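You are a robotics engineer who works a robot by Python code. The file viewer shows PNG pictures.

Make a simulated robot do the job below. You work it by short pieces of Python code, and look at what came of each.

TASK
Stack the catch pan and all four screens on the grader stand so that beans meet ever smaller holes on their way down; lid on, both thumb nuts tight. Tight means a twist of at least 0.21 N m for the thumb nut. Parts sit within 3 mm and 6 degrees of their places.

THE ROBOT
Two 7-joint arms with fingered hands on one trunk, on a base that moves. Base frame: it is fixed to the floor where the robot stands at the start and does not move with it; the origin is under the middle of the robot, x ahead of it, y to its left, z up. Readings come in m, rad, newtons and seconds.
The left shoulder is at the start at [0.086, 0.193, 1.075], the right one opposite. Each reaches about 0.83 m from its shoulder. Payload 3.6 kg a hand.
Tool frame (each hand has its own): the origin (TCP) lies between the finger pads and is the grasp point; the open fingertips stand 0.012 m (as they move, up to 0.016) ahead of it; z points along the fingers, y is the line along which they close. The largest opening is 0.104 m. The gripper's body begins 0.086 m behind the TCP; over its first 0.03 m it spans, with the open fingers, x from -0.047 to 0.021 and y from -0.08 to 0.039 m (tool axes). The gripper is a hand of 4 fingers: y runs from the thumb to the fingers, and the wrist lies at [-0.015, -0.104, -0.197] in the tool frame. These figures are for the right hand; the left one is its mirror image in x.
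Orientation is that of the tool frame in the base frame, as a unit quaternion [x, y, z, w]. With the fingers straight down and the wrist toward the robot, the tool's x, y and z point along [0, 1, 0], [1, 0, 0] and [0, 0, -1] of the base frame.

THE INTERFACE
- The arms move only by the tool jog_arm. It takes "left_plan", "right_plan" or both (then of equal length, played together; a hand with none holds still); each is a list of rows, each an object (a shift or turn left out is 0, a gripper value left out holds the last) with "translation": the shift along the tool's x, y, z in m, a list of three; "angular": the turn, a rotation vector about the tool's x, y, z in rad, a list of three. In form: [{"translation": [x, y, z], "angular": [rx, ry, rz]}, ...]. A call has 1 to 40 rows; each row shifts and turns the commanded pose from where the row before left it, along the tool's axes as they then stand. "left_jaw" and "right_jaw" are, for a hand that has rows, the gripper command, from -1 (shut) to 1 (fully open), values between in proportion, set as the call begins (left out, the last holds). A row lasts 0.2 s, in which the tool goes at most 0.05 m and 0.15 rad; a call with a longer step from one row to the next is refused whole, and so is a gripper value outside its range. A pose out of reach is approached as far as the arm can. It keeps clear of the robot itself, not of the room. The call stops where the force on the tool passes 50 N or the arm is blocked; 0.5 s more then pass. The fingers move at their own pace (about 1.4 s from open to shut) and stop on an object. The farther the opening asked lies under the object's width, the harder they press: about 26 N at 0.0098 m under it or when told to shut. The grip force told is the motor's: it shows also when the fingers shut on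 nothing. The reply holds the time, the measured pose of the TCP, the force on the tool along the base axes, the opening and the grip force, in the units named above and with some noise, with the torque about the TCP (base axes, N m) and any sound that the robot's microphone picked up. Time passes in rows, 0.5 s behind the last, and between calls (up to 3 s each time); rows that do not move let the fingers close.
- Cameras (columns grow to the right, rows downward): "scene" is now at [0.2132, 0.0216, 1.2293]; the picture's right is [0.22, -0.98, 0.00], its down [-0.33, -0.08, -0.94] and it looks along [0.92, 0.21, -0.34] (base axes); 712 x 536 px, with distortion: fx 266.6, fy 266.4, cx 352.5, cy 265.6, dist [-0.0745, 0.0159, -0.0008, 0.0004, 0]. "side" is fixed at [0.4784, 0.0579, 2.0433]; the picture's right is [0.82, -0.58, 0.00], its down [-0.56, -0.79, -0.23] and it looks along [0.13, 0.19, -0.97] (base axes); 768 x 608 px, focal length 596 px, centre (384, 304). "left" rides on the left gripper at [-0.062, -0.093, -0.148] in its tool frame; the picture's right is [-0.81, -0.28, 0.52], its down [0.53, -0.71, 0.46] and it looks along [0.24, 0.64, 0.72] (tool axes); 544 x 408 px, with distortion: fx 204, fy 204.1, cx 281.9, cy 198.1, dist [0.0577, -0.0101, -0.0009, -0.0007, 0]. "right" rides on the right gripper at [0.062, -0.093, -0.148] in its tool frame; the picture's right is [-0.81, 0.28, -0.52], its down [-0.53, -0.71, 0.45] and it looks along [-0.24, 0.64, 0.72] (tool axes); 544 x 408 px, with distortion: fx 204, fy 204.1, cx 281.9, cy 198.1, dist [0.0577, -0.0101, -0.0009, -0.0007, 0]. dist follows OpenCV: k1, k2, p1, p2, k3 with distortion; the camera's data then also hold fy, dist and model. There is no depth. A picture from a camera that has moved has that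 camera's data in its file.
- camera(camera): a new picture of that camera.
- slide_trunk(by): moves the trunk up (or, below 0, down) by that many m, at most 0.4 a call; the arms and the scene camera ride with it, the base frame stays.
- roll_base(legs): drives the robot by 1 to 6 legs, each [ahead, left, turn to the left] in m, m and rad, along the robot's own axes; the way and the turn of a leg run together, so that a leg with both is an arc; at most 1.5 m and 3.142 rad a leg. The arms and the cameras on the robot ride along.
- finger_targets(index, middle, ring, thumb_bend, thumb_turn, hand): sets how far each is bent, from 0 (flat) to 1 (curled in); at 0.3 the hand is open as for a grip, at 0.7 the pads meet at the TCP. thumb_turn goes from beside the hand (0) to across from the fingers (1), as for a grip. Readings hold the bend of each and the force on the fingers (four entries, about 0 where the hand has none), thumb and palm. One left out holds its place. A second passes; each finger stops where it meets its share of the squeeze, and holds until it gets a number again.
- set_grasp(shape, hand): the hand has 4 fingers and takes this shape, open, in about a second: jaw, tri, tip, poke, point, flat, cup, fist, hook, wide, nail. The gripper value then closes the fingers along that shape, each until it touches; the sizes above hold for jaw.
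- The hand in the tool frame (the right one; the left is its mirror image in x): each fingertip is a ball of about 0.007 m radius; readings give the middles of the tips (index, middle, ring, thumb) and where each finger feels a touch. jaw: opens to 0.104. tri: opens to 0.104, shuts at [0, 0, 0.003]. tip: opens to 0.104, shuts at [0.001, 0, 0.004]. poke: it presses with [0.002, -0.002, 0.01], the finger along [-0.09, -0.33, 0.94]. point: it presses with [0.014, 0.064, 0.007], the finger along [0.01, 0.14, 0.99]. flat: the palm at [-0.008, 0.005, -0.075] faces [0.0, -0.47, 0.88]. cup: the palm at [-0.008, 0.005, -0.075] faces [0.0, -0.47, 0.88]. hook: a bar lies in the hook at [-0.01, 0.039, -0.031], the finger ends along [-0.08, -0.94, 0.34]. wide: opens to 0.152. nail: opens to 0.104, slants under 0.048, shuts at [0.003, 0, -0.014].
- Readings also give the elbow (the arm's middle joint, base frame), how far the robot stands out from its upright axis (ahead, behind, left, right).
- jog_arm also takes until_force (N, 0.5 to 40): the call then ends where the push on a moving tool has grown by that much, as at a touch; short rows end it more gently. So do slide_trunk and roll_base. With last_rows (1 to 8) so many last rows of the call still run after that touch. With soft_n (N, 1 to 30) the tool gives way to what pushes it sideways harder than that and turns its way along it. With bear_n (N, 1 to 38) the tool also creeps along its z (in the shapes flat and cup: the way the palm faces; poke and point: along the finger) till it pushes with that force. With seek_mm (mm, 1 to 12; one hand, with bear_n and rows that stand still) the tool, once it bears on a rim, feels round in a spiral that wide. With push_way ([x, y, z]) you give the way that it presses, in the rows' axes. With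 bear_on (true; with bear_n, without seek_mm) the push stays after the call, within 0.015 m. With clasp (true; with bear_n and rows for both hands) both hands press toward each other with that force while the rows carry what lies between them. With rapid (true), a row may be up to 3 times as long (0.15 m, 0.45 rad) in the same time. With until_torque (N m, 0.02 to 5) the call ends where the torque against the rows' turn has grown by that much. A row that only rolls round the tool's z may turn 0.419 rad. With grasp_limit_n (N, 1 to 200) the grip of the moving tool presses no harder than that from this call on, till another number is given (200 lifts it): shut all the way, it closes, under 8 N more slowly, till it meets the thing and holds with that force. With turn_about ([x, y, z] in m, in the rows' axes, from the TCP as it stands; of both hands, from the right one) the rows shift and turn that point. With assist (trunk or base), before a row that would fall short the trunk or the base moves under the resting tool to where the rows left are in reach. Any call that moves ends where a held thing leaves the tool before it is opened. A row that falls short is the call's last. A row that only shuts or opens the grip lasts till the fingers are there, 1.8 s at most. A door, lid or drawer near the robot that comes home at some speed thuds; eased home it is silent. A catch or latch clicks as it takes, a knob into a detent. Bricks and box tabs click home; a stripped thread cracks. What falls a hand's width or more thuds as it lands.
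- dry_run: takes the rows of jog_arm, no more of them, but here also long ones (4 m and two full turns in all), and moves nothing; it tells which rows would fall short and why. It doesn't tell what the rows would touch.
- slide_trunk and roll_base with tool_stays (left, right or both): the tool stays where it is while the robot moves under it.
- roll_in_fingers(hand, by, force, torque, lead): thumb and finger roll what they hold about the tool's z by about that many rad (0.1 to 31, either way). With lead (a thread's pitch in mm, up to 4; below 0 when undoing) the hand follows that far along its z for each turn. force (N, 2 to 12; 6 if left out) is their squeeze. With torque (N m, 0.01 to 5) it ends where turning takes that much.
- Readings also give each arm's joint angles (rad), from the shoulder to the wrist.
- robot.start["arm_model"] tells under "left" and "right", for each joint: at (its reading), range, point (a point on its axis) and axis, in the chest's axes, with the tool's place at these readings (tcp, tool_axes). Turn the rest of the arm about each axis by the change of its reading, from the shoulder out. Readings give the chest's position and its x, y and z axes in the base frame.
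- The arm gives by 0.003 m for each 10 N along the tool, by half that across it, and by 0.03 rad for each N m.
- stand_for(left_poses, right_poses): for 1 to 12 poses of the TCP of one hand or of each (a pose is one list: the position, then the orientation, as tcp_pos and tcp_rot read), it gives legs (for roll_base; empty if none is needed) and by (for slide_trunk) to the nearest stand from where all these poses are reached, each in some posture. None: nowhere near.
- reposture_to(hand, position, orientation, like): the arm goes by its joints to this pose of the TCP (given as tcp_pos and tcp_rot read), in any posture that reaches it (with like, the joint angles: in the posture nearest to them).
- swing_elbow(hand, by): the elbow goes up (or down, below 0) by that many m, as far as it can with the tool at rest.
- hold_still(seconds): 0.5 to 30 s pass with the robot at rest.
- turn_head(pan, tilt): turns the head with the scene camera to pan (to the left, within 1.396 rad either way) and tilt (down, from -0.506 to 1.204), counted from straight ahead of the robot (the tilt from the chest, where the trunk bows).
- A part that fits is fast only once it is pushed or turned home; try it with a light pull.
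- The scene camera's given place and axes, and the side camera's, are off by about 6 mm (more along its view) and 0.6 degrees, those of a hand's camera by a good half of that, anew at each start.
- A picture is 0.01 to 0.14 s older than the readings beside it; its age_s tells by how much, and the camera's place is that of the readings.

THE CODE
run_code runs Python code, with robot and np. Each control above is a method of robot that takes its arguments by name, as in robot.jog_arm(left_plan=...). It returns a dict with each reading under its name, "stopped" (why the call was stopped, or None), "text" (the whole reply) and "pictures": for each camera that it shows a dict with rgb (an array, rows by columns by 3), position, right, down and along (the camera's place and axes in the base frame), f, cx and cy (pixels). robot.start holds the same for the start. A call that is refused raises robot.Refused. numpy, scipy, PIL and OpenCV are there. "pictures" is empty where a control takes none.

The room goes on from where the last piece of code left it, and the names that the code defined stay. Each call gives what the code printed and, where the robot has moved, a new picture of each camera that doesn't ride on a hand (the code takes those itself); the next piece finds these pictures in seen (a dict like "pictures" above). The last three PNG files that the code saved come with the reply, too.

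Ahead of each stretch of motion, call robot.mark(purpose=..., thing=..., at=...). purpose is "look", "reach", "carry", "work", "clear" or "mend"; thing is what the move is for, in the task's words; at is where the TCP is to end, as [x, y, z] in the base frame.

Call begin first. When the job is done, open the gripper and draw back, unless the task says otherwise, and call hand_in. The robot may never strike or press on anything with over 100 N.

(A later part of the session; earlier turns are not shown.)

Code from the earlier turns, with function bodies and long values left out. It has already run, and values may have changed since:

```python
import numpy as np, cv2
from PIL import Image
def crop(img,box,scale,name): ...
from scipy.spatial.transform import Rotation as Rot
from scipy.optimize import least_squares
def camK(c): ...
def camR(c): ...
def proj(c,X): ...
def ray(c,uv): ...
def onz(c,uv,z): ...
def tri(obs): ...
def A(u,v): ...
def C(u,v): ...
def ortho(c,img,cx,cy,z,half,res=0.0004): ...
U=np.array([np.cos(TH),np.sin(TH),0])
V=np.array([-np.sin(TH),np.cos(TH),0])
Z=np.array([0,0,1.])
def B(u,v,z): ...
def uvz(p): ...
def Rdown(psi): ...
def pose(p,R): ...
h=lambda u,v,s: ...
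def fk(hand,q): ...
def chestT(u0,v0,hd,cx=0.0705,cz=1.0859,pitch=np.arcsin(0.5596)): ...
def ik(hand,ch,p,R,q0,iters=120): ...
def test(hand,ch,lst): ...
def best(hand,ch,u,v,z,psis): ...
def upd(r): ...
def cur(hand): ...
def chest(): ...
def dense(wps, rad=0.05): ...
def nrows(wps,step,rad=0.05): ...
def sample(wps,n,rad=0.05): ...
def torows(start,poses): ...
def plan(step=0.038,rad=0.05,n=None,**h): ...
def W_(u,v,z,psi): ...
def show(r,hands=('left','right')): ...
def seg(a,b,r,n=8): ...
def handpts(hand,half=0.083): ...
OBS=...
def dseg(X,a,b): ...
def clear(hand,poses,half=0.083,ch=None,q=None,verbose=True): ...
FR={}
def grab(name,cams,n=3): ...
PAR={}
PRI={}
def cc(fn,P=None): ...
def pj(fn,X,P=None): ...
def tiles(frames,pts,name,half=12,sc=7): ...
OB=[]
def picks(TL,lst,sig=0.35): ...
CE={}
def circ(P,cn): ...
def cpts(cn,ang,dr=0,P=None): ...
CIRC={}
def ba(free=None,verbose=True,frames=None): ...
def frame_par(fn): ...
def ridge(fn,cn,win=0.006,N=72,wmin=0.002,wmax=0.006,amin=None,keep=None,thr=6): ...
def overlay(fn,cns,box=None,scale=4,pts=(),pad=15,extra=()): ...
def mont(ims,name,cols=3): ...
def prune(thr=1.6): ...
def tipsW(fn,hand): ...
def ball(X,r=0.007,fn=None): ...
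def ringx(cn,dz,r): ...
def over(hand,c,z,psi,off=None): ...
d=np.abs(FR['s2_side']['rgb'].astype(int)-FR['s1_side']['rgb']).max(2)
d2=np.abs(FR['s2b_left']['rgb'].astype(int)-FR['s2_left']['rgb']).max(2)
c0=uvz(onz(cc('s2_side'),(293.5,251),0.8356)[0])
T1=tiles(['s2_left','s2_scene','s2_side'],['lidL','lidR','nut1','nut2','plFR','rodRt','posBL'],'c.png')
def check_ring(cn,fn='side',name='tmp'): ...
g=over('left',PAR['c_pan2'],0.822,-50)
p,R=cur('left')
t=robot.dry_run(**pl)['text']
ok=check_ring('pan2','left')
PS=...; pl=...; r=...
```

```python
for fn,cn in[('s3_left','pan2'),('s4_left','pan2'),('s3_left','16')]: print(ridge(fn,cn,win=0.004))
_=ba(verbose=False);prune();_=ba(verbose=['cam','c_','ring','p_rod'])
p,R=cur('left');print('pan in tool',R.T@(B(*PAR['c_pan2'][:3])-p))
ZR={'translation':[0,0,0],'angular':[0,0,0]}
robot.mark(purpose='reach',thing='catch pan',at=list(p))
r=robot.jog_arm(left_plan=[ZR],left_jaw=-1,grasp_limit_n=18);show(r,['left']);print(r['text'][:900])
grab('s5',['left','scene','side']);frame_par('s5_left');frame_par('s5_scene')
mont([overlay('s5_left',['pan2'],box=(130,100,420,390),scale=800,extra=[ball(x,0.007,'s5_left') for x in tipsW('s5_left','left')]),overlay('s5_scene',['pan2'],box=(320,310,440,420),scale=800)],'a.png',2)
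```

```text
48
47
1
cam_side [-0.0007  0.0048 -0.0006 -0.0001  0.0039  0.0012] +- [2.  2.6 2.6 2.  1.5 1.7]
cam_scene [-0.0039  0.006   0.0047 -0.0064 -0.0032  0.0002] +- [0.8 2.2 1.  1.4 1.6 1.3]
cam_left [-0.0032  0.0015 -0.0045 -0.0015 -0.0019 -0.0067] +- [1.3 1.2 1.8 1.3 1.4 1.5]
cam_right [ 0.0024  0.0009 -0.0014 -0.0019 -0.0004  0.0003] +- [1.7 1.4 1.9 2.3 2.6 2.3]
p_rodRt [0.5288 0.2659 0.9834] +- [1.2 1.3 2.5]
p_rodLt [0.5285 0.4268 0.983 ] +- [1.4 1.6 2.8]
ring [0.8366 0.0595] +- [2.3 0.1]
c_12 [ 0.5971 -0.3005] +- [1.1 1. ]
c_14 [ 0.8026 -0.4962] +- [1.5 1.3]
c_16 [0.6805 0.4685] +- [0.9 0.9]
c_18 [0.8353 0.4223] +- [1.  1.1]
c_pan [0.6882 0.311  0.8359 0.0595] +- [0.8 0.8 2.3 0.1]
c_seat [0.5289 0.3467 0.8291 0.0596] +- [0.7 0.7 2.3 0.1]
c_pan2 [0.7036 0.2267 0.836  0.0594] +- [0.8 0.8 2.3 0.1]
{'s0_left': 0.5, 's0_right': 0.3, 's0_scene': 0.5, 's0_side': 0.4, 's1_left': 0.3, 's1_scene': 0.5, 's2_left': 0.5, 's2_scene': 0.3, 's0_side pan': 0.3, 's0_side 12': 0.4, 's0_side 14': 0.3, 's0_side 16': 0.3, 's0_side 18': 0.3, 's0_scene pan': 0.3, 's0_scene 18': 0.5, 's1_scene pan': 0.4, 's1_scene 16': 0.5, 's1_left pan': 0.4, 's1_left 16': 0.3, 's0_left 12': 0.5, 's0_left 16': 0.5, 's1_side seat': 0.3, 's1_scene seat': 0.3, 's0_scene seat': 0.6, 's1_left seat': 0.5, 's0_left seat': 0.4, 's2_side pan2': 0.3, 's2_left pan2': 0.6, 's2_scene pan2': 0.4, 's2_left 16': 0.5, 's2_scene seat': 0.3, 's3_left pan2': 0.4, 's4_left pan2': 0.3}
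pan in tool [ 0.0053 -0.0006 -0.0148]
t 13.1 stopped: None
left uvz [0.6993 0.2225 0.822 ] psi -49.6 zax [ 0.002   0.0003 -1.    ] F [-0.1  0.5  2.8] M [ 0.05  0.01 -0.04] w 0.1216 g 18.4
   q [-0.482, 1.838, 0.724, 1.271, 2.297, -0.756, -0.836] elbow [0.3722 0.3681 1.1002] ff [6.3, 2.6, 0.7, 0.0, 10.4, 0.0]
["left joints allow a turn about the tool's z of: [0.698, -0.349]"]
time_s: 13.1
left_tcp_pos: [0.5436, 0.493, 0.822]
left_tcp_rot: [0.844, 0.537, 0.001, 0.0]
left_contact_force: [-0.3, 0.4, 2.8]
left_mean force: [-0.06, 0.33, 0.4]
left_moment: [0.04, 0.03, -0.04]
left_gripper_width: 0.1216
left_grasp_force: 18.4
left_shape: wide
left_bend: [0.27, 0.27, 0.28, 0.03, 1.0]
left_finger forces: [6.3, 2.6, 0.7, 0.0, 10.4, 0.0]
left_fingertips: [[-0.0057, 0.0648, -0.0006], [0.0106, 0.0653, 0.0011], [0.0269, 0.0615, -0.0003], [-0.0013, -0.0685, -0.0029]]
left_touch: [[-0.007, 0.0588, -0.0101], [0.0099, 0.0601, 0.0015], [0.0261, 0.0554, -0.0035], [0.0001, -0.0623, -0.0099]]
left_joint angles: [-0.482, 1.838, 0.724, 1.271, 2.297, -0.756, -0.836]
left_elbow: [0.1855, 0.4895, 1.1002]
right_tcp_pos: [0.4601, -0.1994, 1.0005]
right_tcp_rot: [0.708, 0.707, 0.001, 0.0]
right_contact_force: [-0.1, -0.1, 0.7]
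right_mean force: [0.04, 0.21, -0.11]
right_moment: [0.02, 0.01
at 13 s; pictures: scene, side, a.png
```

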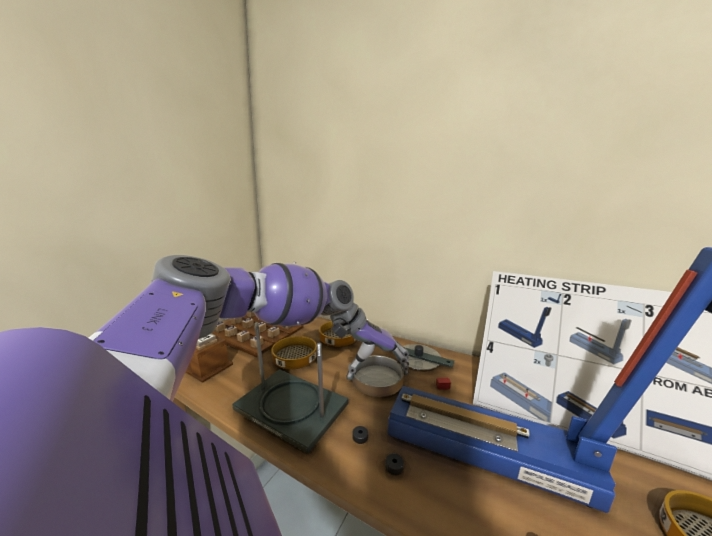

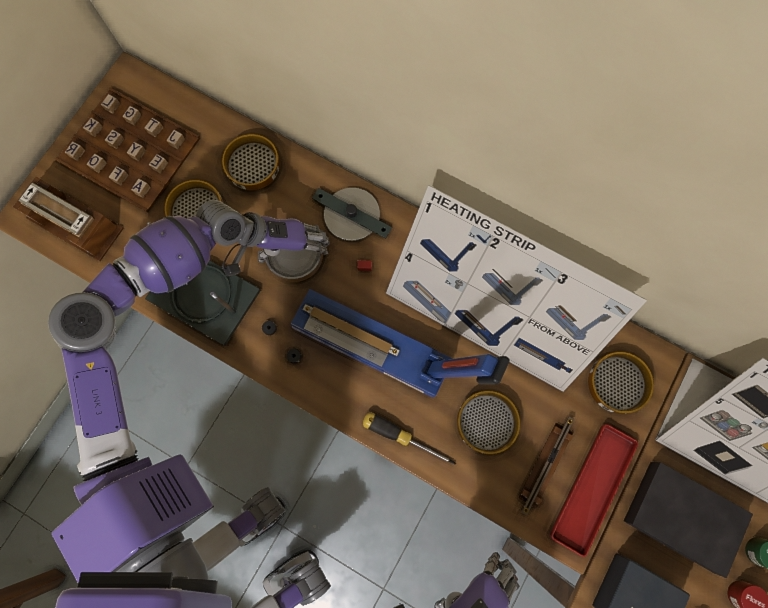

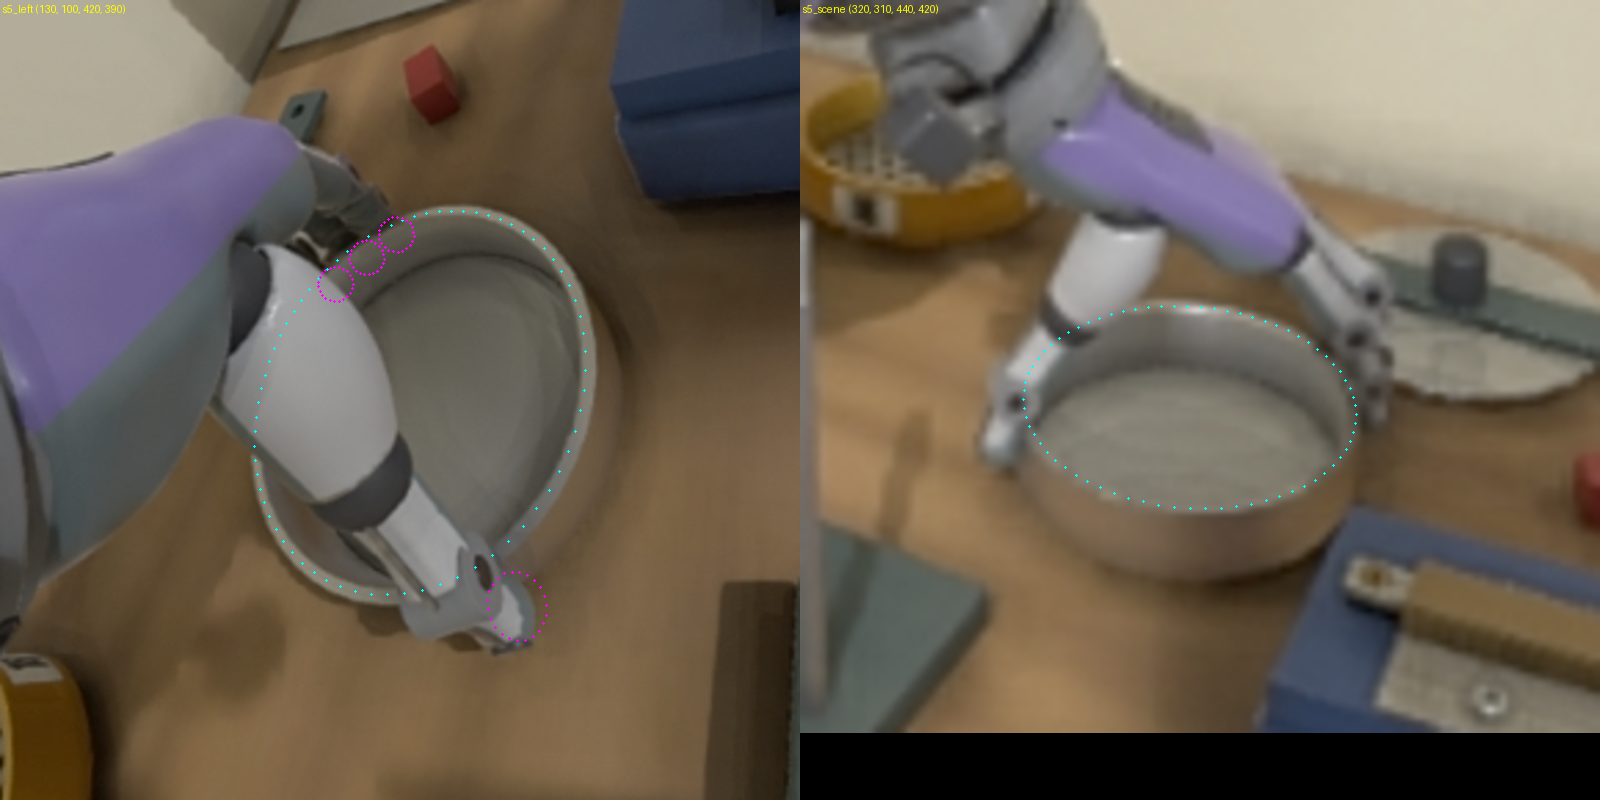

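```python
def ringclear(poses,off):
    a=np.linspace(0,2*np.pi,36);out={}
    for i,(p,R) in enumerate(poses):
        for dz in(0,0.03):
            X=uvz(p+(np.array(off)+np.stack([.062*np.cos(a),.062*np.sin(a),dz+0*a],-1))@R.T)
            for k,(A_,B_,ro) in OBS.items():
                d=dseg(X,A_,B_).min()-ro
                if d<out.get(k,(0.05,))[0]: out[k]=(round(float(d),3),i)
    print('ring',out)
off=np.array([0.0045,-0.001,-0.014]);seat=PAR['c_seat'][:2]
p,R=cur('left')
pl,PS=plan(step=0.03,rad=0.04,left=[(p+[0,0,0.05],R),over('left',(0.635,0.345),0.89,-22,off),over('left',seat,0.885,-12,off),over('left',seat,0.856,-12,off)])
clear('left',PS['left'],0.07);ringclear(PS['left'],off);print(len(PS['left']))
t=robot.dry_run(**pl)['text'];print(t)
assert 'short' not in t
robot.mark(purpose='carry',thing='catch pan',at=list(over('left',seat,0.84,-12,off)[0]))
r=robot.jog_arm(**pl);show(r,['left']);print(r['left_touch'],uvz(PS['left'][-1][0]))
grab('s6',['left','scene','side']);frame_par('s6_left');frame_par('s6_scene')
p,R=cur('left');PAR['c_h']=np.r_[uvz(p+R@off),.0595];CIRC['h']=lambda P:tuple(P['c_h'])
mont([overlay('s6_left',['h','seat'],box=(130,100,420,390),scale=800),overlay('s6_scene',['h','seat'],box=(230,310,350,440),scale=800)],'a.png',2)
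```

```text
left margin (np.float64(0.47), 14, np.int64(4)) q [-0.23  0.92  1.18  2.05  1.24 -1.32  0.07] elbow [0.16 0.43 0.95] {('rodR', 'hand'): (0.028, 0, 44), ('rodR', 'arm'): (0.032, 0, 3), ('rodL', 'arm'): (0.035, 7, 1), ('sealbody', 'hand'): (0.055, 0, 0), ('rodL', 'hand'): (0.021, 14, 37)}
ring {'sealbody': (0.018, 0), 'rodR': (0.015, 12), 'rodL': (0.014, 13)}
15
every row is in reach
left fingertips at the last pose, as now bent (base frame): [[0.405, 0.541, 0.857], [0.401, 0.557, 0.856], [0.395, 0.572, 0.856], [0.273, 0.518, 0.859]]
t 16.6 stopped: None
left uvz [0.5309 0.3435 0.8556] psi -12.2 zax [-0.0036  0.0027 -1.    ] F [-0.3 -0.3 -1.5] M [-0.01 -0.   -0.01] w 0.1165 g 18.0
   q [-0.209, 0.922, 1.161, 2.033, 1.225, -1.326, 0.059] elbow [0.1649 0.4242 0.9513] ff [10.7, 6.1, 4.3, 0.0, 20.7, 0.0]
["left joints allow a turn about the tool's z of: [3.142, -1.745]"]
[[-0.0069, 0.059, -0.0087], [0.0102, 0.0606, 0.0014], [0.0261, 0.0559, -0.0017], [0.0002, -0.0621, -0.0084]] [0.529  0.3421 0.856 ]
at 17 s; pictures: scene, side, a.png
```

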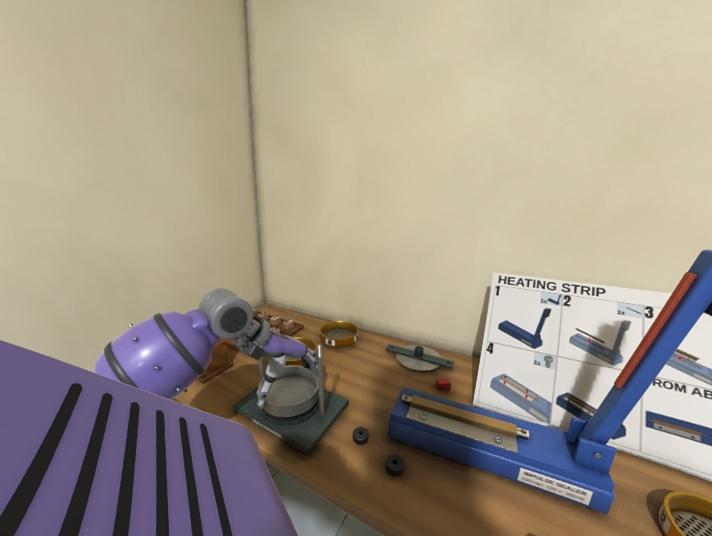

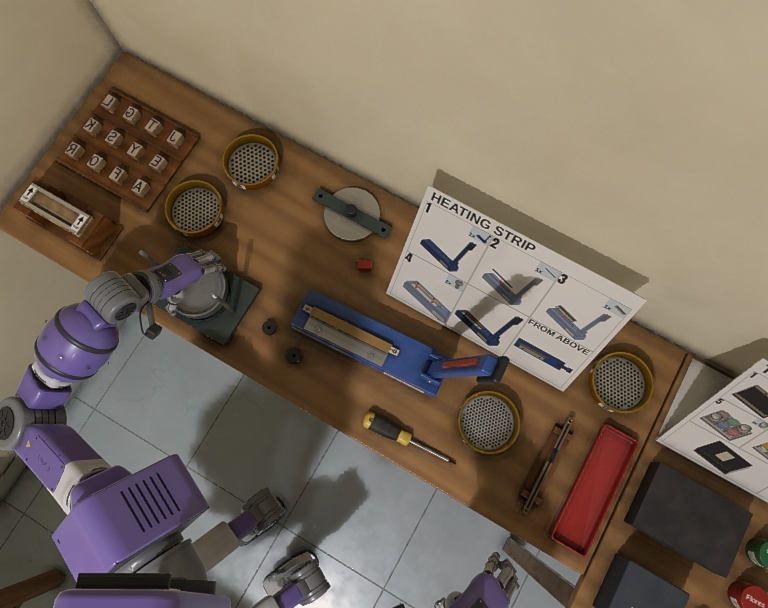

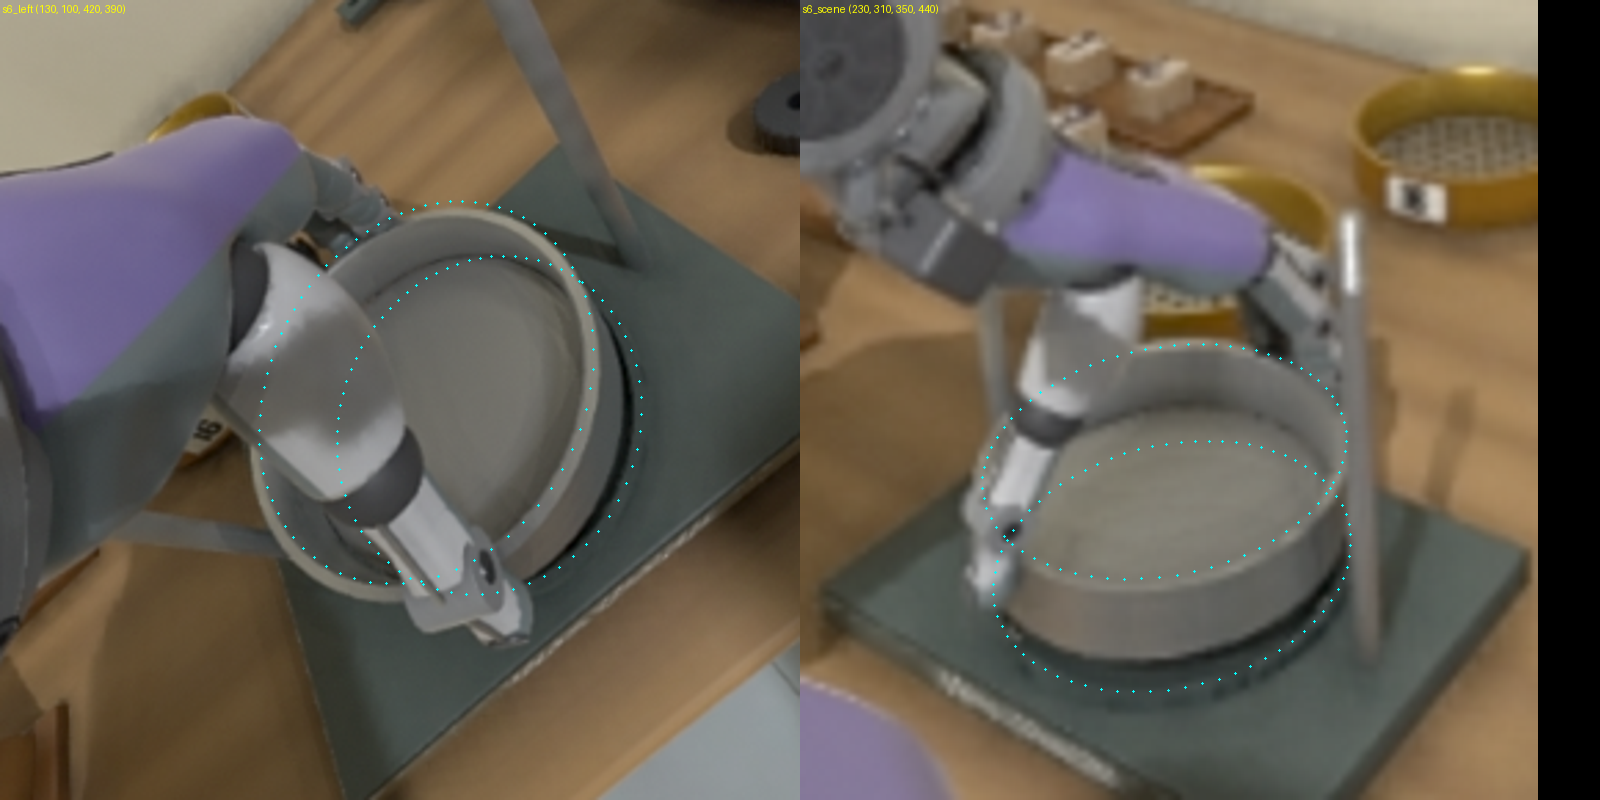

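```python
def cget(cn,P):
    c=tuple(CIRC[cn](P));return c if len(c)==6 else c+(0.,0.)
def cpts(cn,ang,dr=0,P=None):
    u,v,z,r,a,b=cget(cn,P or PAR);ang=np.asarray(ang);du=(r+dr)*np.cos(ang);dv=(r+dr)*np.sin(ang)
    return np.stack([u+du,v+dv,z+a*du+b*dv],-1)
def ba(free=None,verbose=True,frames=None):
    obs=[o for o in OB if frames is None or o[0] in frames];ce={k:v for k,v in CE.items() if frames is None or k[0] in frames}
    fns=sorted(set([o[0] for o in obs]+[k[0] for k in ce]))
    keys=free or [k for k in PAR if not k.startswith('fr_') or k[3:] in fns];idx={};n=0
    for k in keys: idx[k]=slice(n,n+len(PAR[k]));n+=len(PAR[k])
    x0=np.concatenate([PAR[k] for k in keys])
    def und(fn,uv):
        K,d=camK(FR[fn]);return cv2.undistortPointsIter(np.array(uv,float).reshape(-1,1,2),K,d,None,None,(3,60,1e-10)).reshape(-1,2)
    byf={fn:[o for o in obs if o[0]==fn] for fn in fns}
    on={fn:und(fn,[o[2] for o in byf[fn]]) for fn in fns if byf[fn]}
    cn_={k:np.c_[und(k[0],v[0]),np.ones(len(v[0]))] for k,v in ce.items()}
    M=np.array([U,V,Z]);cache={}
    def cam(fn,P):
        key=(fn,P['cam_'+FR[fn]['cam']].tobytes(),P['fr_'+fn].tobytes() if 'fr_'+fn in P else 0)
        if key not in cache:
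            if len(cache)>5000: cache.clear()
            c=cc(fn,P);cache[key]=(M@c['position'],camR(c)@M.T)
        return cache[key]
    def res(x,parts=False):
        P=dict(PAR);P.update({k:x[idx[k]] for k in keys});out={};cams={}
        for fn in fns:
            pos,R=cams[fn]=cam(fn,P)
            if byf[fn]:
                Y=(np.array([P['p_'+o[1]] for o in byf[fn]])-pos)@R.T
                out[('pt',fn)]=((Y[:,:2]/Y[:,2:]-on[fn])*FR[fn]['f']/np.array([o[3] for o in byf[fn]])[:,None]).ravel()
        for (fn,cn),(uv,scl) in ce.items():
            pos,R=cams[fn];d=cn_[(fn,cn)]@R;u,v,z,r,a,b=cget(cn,P);nn=np.array([-a,-b,1.]);c0=np.array([u,v,z])
            X=pos+d*(((c0-pos)@nn)/(d@nn))[:,None]-c0
            out[('c',fn,cn)]=(np.sqrt((X*X).sum(1))-r)*scl
        for k in keys: out[('pri',k)]=(P[k]-PRI[k][0])/PRI[k][1] if k in PRI else (P[k]-PAR[k])/0.05
        return out if parts else np.concatenate(list(out.values()))
    s=least_squares(res,x0,loss='soft_l1',f_scale=1.5,x_scale=0.001,max_nfev=30,ftol=1e-6)
    try: cov=np.sqrt(np.diag(np.linalg.inv(s.jac.T@s.jac)))
    except: cov=np.zeros(n)
    parts=res(s.x,True)
    for k in keys: PAR[k]=s.x[idx[k]].copy()
    if verbose:
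        for k in keys:
            if verbose is True or any(k.startswith(w) for w in verbose): print(k,PAR[k],'+-',(cov[idx[k]]*1000).round(1))
        print({' '.join(k[1:]):(round(float(np.sqrt(np.mean(v**2))),1),len(v)) for k,v in parts.items() if k[0]!='pri' and (frames is not None or np.sqrt(np.mean(v**2))>0.7)})
    return parts
def prune(thr=1.6,**kw):
    parts=ba(verbose=False,**kw)
    for k in list(CE):
        if ('c',)+k not in parts: continue
        e=parts[('c',)+k];m=np.abs(e)<thr
        if m.sum()>5: CE[k]=(CE[k][0][m],CE[k][1][m])
        else: del CE[k]
def newring(cn,c,tilt=0.05):
    PAR['c_'+cn]=np.r_[c[:3],0,0];PRI['c_'+cn]=(PAR['c_'+cn].copy(),np.array([.02,.02,.02,tilt,tilt]))
    CIRC[cn]=lambda P:(P['c_'+cn][0],P['c_'+cn][1],P['c_'+cn][2],P['ring'][1],P['c_'+cn][3],P['c_'+cn][4])
def fitring(cn,frames,wins=(0.006,0.004,0.003),keep={},thr=3,verbose=True):
    for w in wins:
        for fn in frames: ridge(fn,cn,win=w,thr=thr,N=120,keep=keep.get(fn))
        prune(2.5,free=['c_'+cn],frames=frames)
    prune(1.5,free=['c_'+cn],frames=frames);return ba(free=['c_'+cn],frames=frames,verbose=verbose)
del PAR['c_h'];del CIRC['h']
p,R=cur('left');newring('hpan',uvz(p+R@np.array([0.006,-0.002,-0.014])))
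fr=['s6_left','s6_scene','s6_side']
_=fitring('hpan',fr)
ridge('s6_left','seat',win=0.003,thr=1.5,N=120,keep=lambda a:185<a<290);ridge('s6_scene','seat',win=0.003,thr=1.5,N=120,keep=lambda a:170<a<250)
mont([overlay(fn,['hpan','seat'],scale=750) for fn in fr],'a.png',2)
T1=tiles(fr,['lidL','lidR','nut1','nut2','plFR','rodRt','brass1'],'c.png')
print(R.T@(B(*PAR['c_hpan'][:3])-p))
```

```text
c_hpan [ 0.5304  0.3504  0.8671 -0.012   0.0523] +- [0.1 0.1 0.2 2.9 2.9]
{'s6_left hpan': (0.7, 76), 's6_scene hpan': (0.7, 85), 's6_side hpan': (0.8, 59)}
[ 0.0067 -0.002  -0.0115]
at 17 s; pictures: a.png, c.png
```

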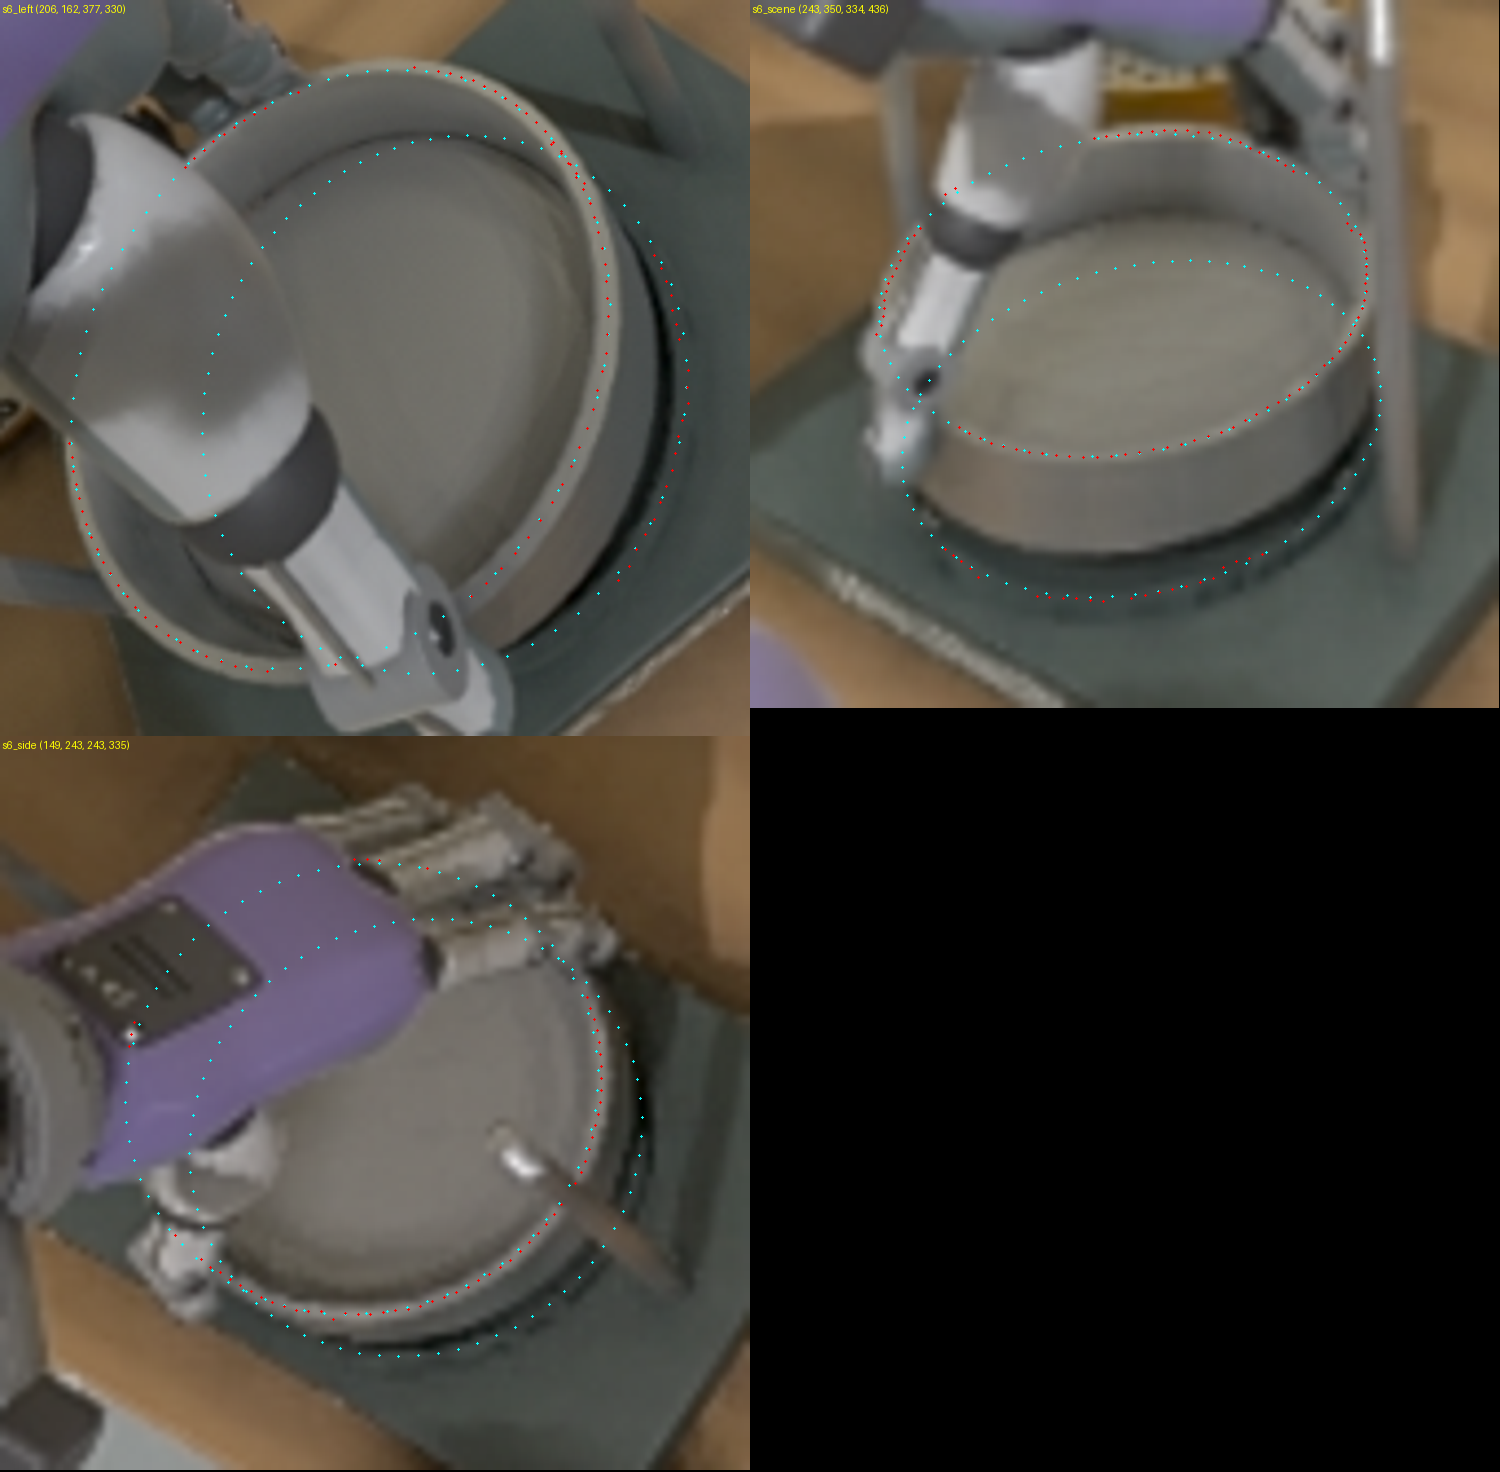

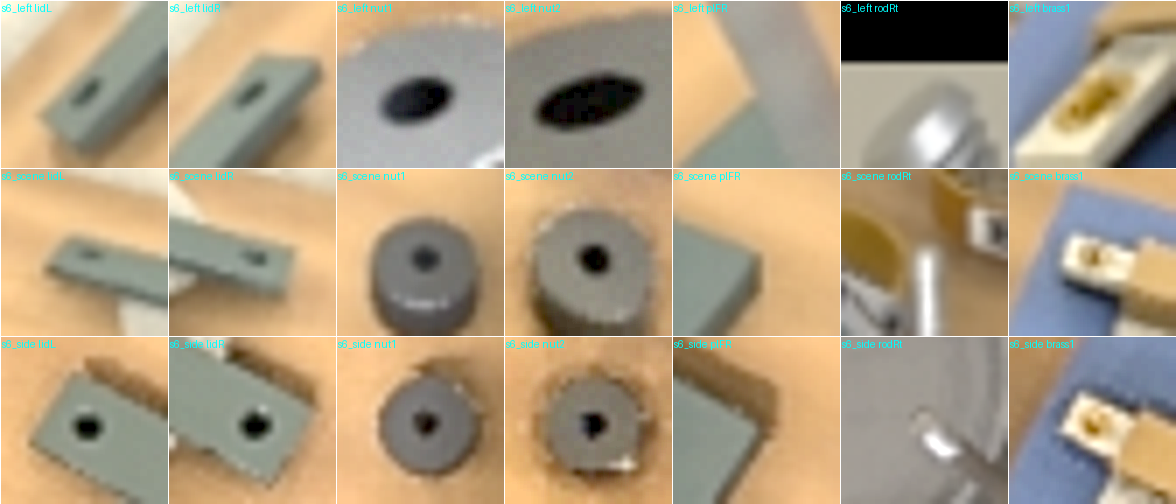

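```python
picks(T1,[(85,95),(249,93),(417,101),(590,101),(1088,101),(90,255),(254,258),(425,260),(594,259),(1090,257)],0.3)
_=ba(verbose=False);prune();_=ba(verbose=['cam','c_seat','c_h','ring','p_rod'])
def ringT(cn):
    u,v,z,r_,a,b=cget(cn,PAR);n=B(-a,-b,1);return B(u,v,z),n/np.linalg.norm(n)
def align(hand,cn,target,depth=0.03,start=None):
    # TCP pose that makes the ring level with its rim-top centre at target (uvz)
    p,R=start or cur(hand);c,n=ringT(cn);ax=np.cross(n,Z);dR=Rot.from_rotvec(ax/np.linalg.norm(ax)*np.arcsin(np.linalg.norm(ax))).as_matrix()
    return B(*target)+dR@(p-c),dR@R
s=PAR['c_seat']
w1=align('left','hpan',(s[0],s[1],s[2]+0.025+0.010));w2=align('left','hpan',(s[0],s[1],s[2]+0.025-0.004))
print(uvz(cur('left')[0]),uvz(w1[0]),uvz(w2[0]))
rows=torows(cur('left'),sample([cur('left'),w1],3)+[(w1[0]+(w2[0]-w1[0])*t,w1[1]) for t in np.linspace(0,1,8)[1:]])
r=robot.jog_arm(left_plan=rows,until_force=5);show(r,['left']);print(r['left_touch'])
grab('s7',['left','scene','side']);frame_par('s7_left');frame_par('s7_scene')
p,R=cur('left');newring('spanh',np.array([s[0],s[1],uvz(p)[2]+0.012]))
fr=['s7_left','s7_scene','s7_side'];_=fitring('spanh',fr)
mont([overlay(fn,['spanh','seat'],scale=750) for fn in fr[:2]],'a.png',2)
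```

```text
cam_side [-0.0008  0.0046 -0.0011  0.0004  0.0038  0.0009] +- [1.9 2.5 2.6 1.9 1.5 1.6]
cam_scene [-0.0038  0.006   0.0044 -0.0062 -0.0035 -0.0001] +- [0.8 2.2 1.  1.3 1.6 1.2]
cam_left [-0.0028  0.0014 -0.0047 -0.0018 -0.0021 -0.007 ] +- [1.2 1.2 1.7 1.2 1.3 1.4]
cam_right [ 0.0026  0.0014 -0.0016 -0.0018 -0.0006  0.0004] +- [1.7 1.4 1.9 2.3 2.6 2.3]
p_rodRt [0.5285 0.2659 0.9832] +- [1.2 1.2 2.5]
p_rodLt [0.5283 0.4268 0.9828] +- [1.4 1.6 2.8]
ring [0.8364 0.0596] +- [2.3 0.1]
c_seat [0.5286 0.3466 0.829  0.0596] +- [0.7 0.7 2.3 0.1]
c_hpan [ 0.5306  0.3492  0.8675 -0.0097  0.043 ] +- [0.7 0.7 2.3 3.1 3.4]
{'s6_left': (0.8, 10), 's6_left seat': (0.9, 22)}
[0.5309 0.3435 0.8556] [0.5291 0.3404 0.8524] [0.5291 0.3404 0.8384]
t 19.0 stopped: stopped in row 10 (left hand): the force on the tool changed by as much as was asked; the commanded pose now lies on the row's line, as far along as the tool got
left uvz [0.5283 0.3401 0.846 ] psi -12.0 zax [ 0.0117 -0.0411 -0.9991] F [0.3 1.8 0.5] M [ 0.04  0.01 -0.04] w 0.1166 g 17.5
   q [-0.197, 0.885, 1.138, 2.03, 1.241, -1.29, 0.042] elbow [0.1596 0.4228 0.9425] ff [11.1, 6.2, 5.4, 0.0, 22.4, 0.0]
["left joints allow a turn about the tool's z of: [3.142, -2.618]", "stopped in row 10 (left hand): the force on the tool changed by as much as was asked; the commanded pose now lies on the row's line, as far along as the tool got"]
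[[-0.0066, 0.0599, -0.0088], [0.0109, 0.0599, 0.0014], [0.0272, 0.056, -0.0007], [0.0003, -0.0615, -0.0091]]
c_spanh [ 0.529   0.3454  0.8579  0.0046 -0.0337] +- [0.1 0.1 0.2 3.3 2.7]
{'s7_left spanh': (0.6, 76), 's7_scene spanh': (0.6, 56), 's7_side spanh': (0.4, 64)}
at 19 s; pictures: scene, side, a.png
```

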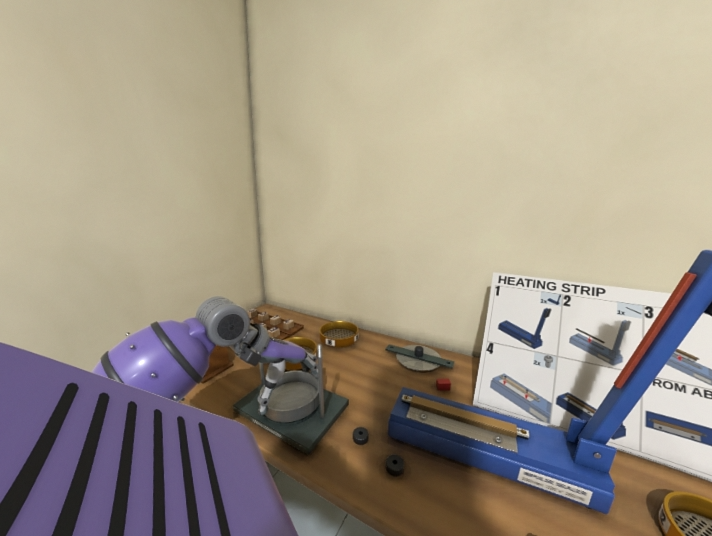

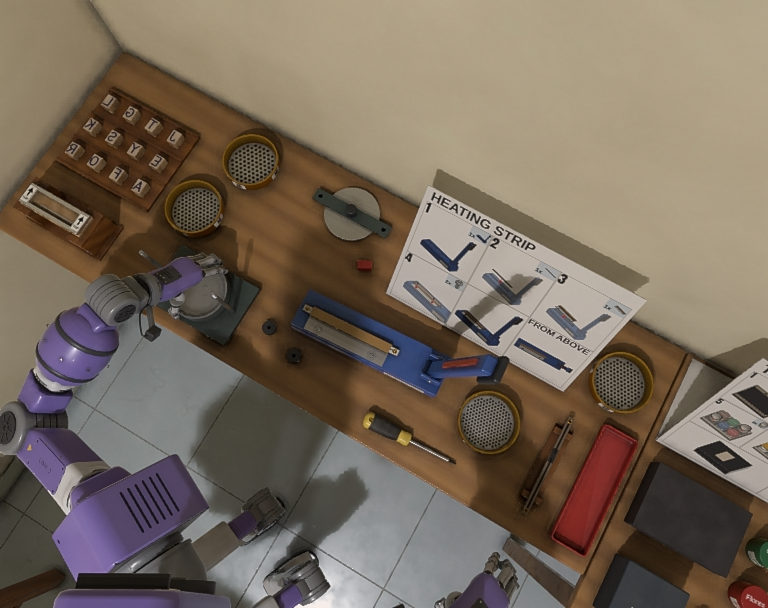

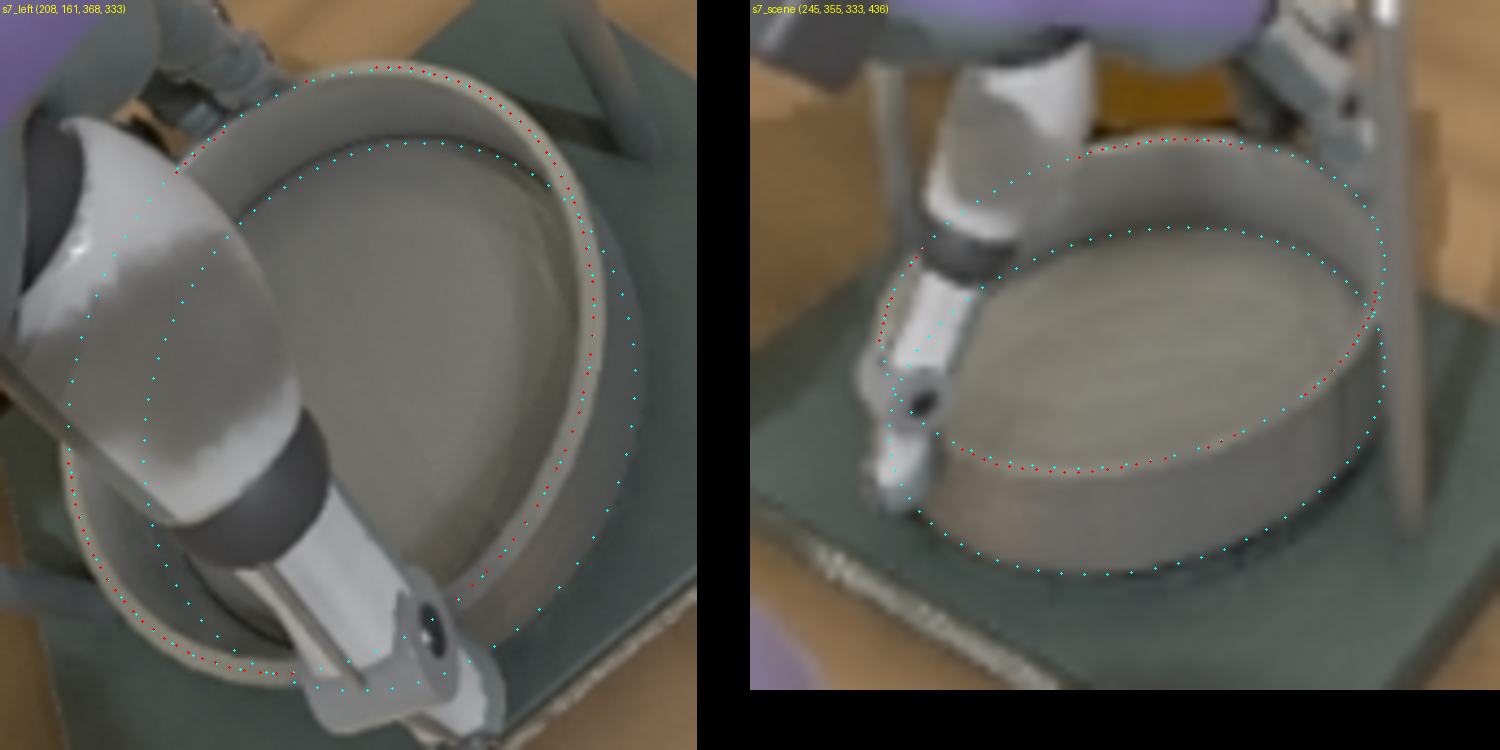

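```python
def relrows(hand,deltas):
    R=cur(hand)[1];return [{'translation':[float(x) for x in R.T@B(*d)],'angular':[0,0,0]} for d in deltas]
r=robot.jog_arm(left_plan=relrows('left',[(0,0.0017,0)]+[(0,0,-0.0015)]*6),until_force=8);show(r,['left']);print(r['left_touch'])
grab('s8',['left','scene','side']);frame_par('s8_left');frame_par('s8_scene')
p,R=cur('left');newring('t',np.array([s[0],s[1],0.855]))
fr=['s8_left','s8_scene','s8_side'];_=fitring('t',fr)
mont([overlay(fn,['t','seat'],scale=750) for fn in fr[:2]],'a.png',2)
```

```text
t 20.8 stopped: stopped in row 7 (left hand): the force on the tool changed by as much as was asked; the commanded pose now lies on the row's line, as far along as the tool got
left uvz [0.5289 0.3403 0.8435] psi -12.2 zax [ 0.0036 -0.0384 -0.9993] F [-0.1 -0.2  2.7] M [0.1 0.2 0. ] w 0.1159 g 18.5
   q [-0.197, 0.888, 1.133, 2.025, 1.239, -1.292, 0.04] elbow [0.1622 0.4218 0.9453] ff [11.2, 6.2, 5.2, 0.0, 22.6, 0.0]
["left joints allow a turn about the tool's z of: [3.142, -2.618]", "stopped in row 7 (left hand): the force on the tool changed by as much as was asked; the commanded pose now lies on the row's line, as far along as the tool got"]
[[-0.0061, 0.0588, -0.0079], [0.0108, 0.0606, 0.001], [0.0268, 0.0557, -0.0014], [-0.0015, -0.0617, -0.0095]]
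c_t [ 0.5283  0.3465  0.8558 -0.0042  0.0043] +- [0.1 0.1 0.1 3.2 2.7]
{'s8_left t': (0.6, 75), 's8_scene t': (0.7, 79), 's8_side t': (0.7, 57)}
at 21 s; pictures: scene, side, a.png
```

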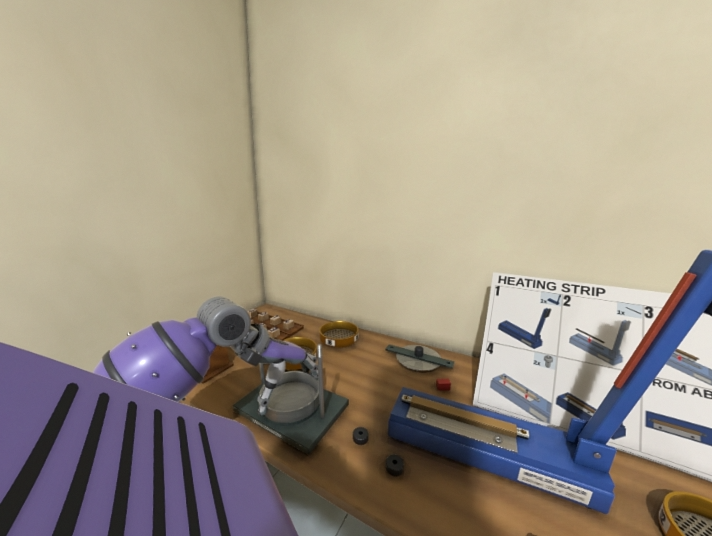

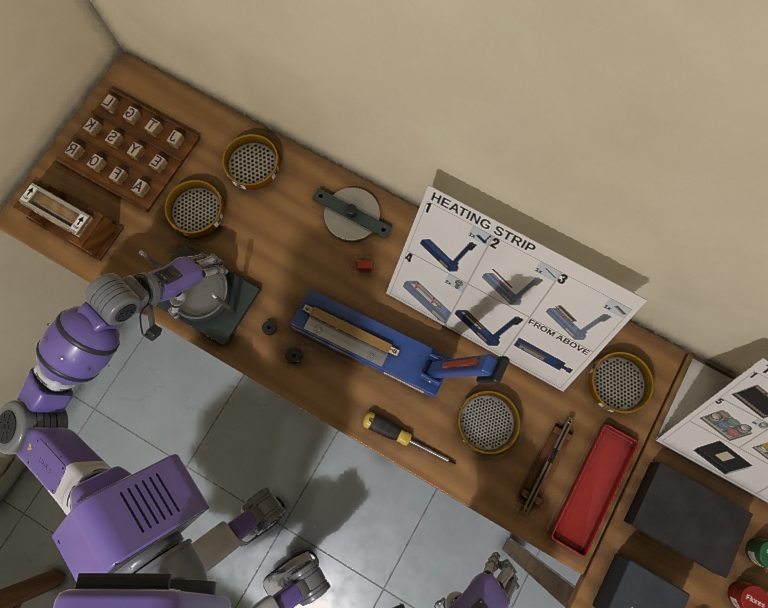

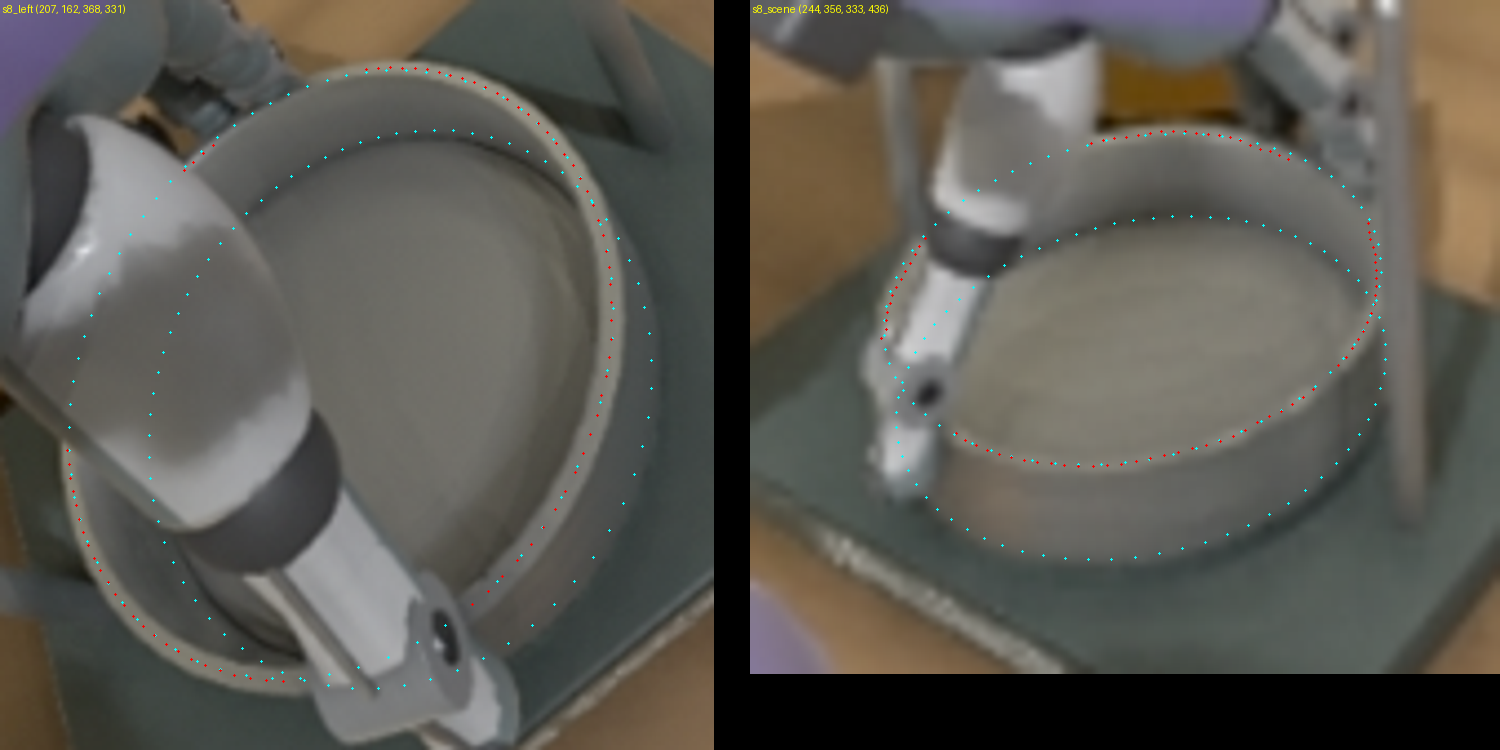

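```python
p,R=cur('left')
lt=(np.array([0.385,0.33,0.96]),Rdown(-24.56-15))
robot.mark(purpose='clear',thing='catch pan',at=list(lt[0]))
pl,PS=plan(step=0.032,rad=0.04,left=[(p+[0,0,0.045],R),(p+B(-0.085,-0.005,0.09),Rdown(-15)),(B(0.415,0.24,0.96),Rdown(-30)),lt])
print(uvz(lt[0]));clear('left',PS['left'],0.079);t=robot.dry_run(**pl)['text'];print(t)
lt=(np.array([0.33,0.40,0.96]),Rdown(-24.56-15));print(uvz(lt[0]))
pl,PS=plan(step=0.032,rad=0.04,left=[(p+[0,0,0.045],R),(p+B(-0.085,-0.005,0.09),Rdown(-15)),(B(0.425,0.30,0.96),Rdown(-25))])
print(PS['left'][-1][0]);clear('left',PS['left'],0.079);t=robot.dry_run(**pl)['text'];print(t)
grab('s8',['right']);crop(FR['s8_right']['rgb'],(0,0,544,408),2,'a.png')
```

```text
[0.4873 0.1401 0.96  ]
left margin (np.float64(0.06), 9, np.int64(4)) q [-0.26  1.34  1.29  2.36  1.55 -1.36  0.34] elbow [0.26 0.43 1.04] {('rodR', 'hand'): (0.007, 6, 22), ('rodL', 'hand'): (0.018, 0, 37)}
every row is in reach
left fingertips at the last pose, as now bent (base frame): [[0.445, 0.309, 0.961], [0.45, 0.325, 0.959], [0.449, 0.343, 0.959], [0.318, 0.349, 0.962]]
[0.4664 0.2266 0.96  ]
[0.2619 0.4495 0.96  ]
left margin (np.float64(0.19), 8, np.int64(4)) q [-0.44  0.85  1.7   2.32  1.66 -1.56  0.03] elbow [0.12 0.44 0.98] {('rodR', 'hand'): (0.013, 6, 4), ('rodL', 'hand'): (0.018, 0, 37)}
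every row is in reach
left fingertips at the last pose, as now bent (base frame): [[0.326, 0.445, 0.96], [0.326, 0.462, 0.958], [0.321, 0.479, 0.958], [0.193, 0.451, 0.962]]
at 21 s; pictures: scene, side, a.png
```

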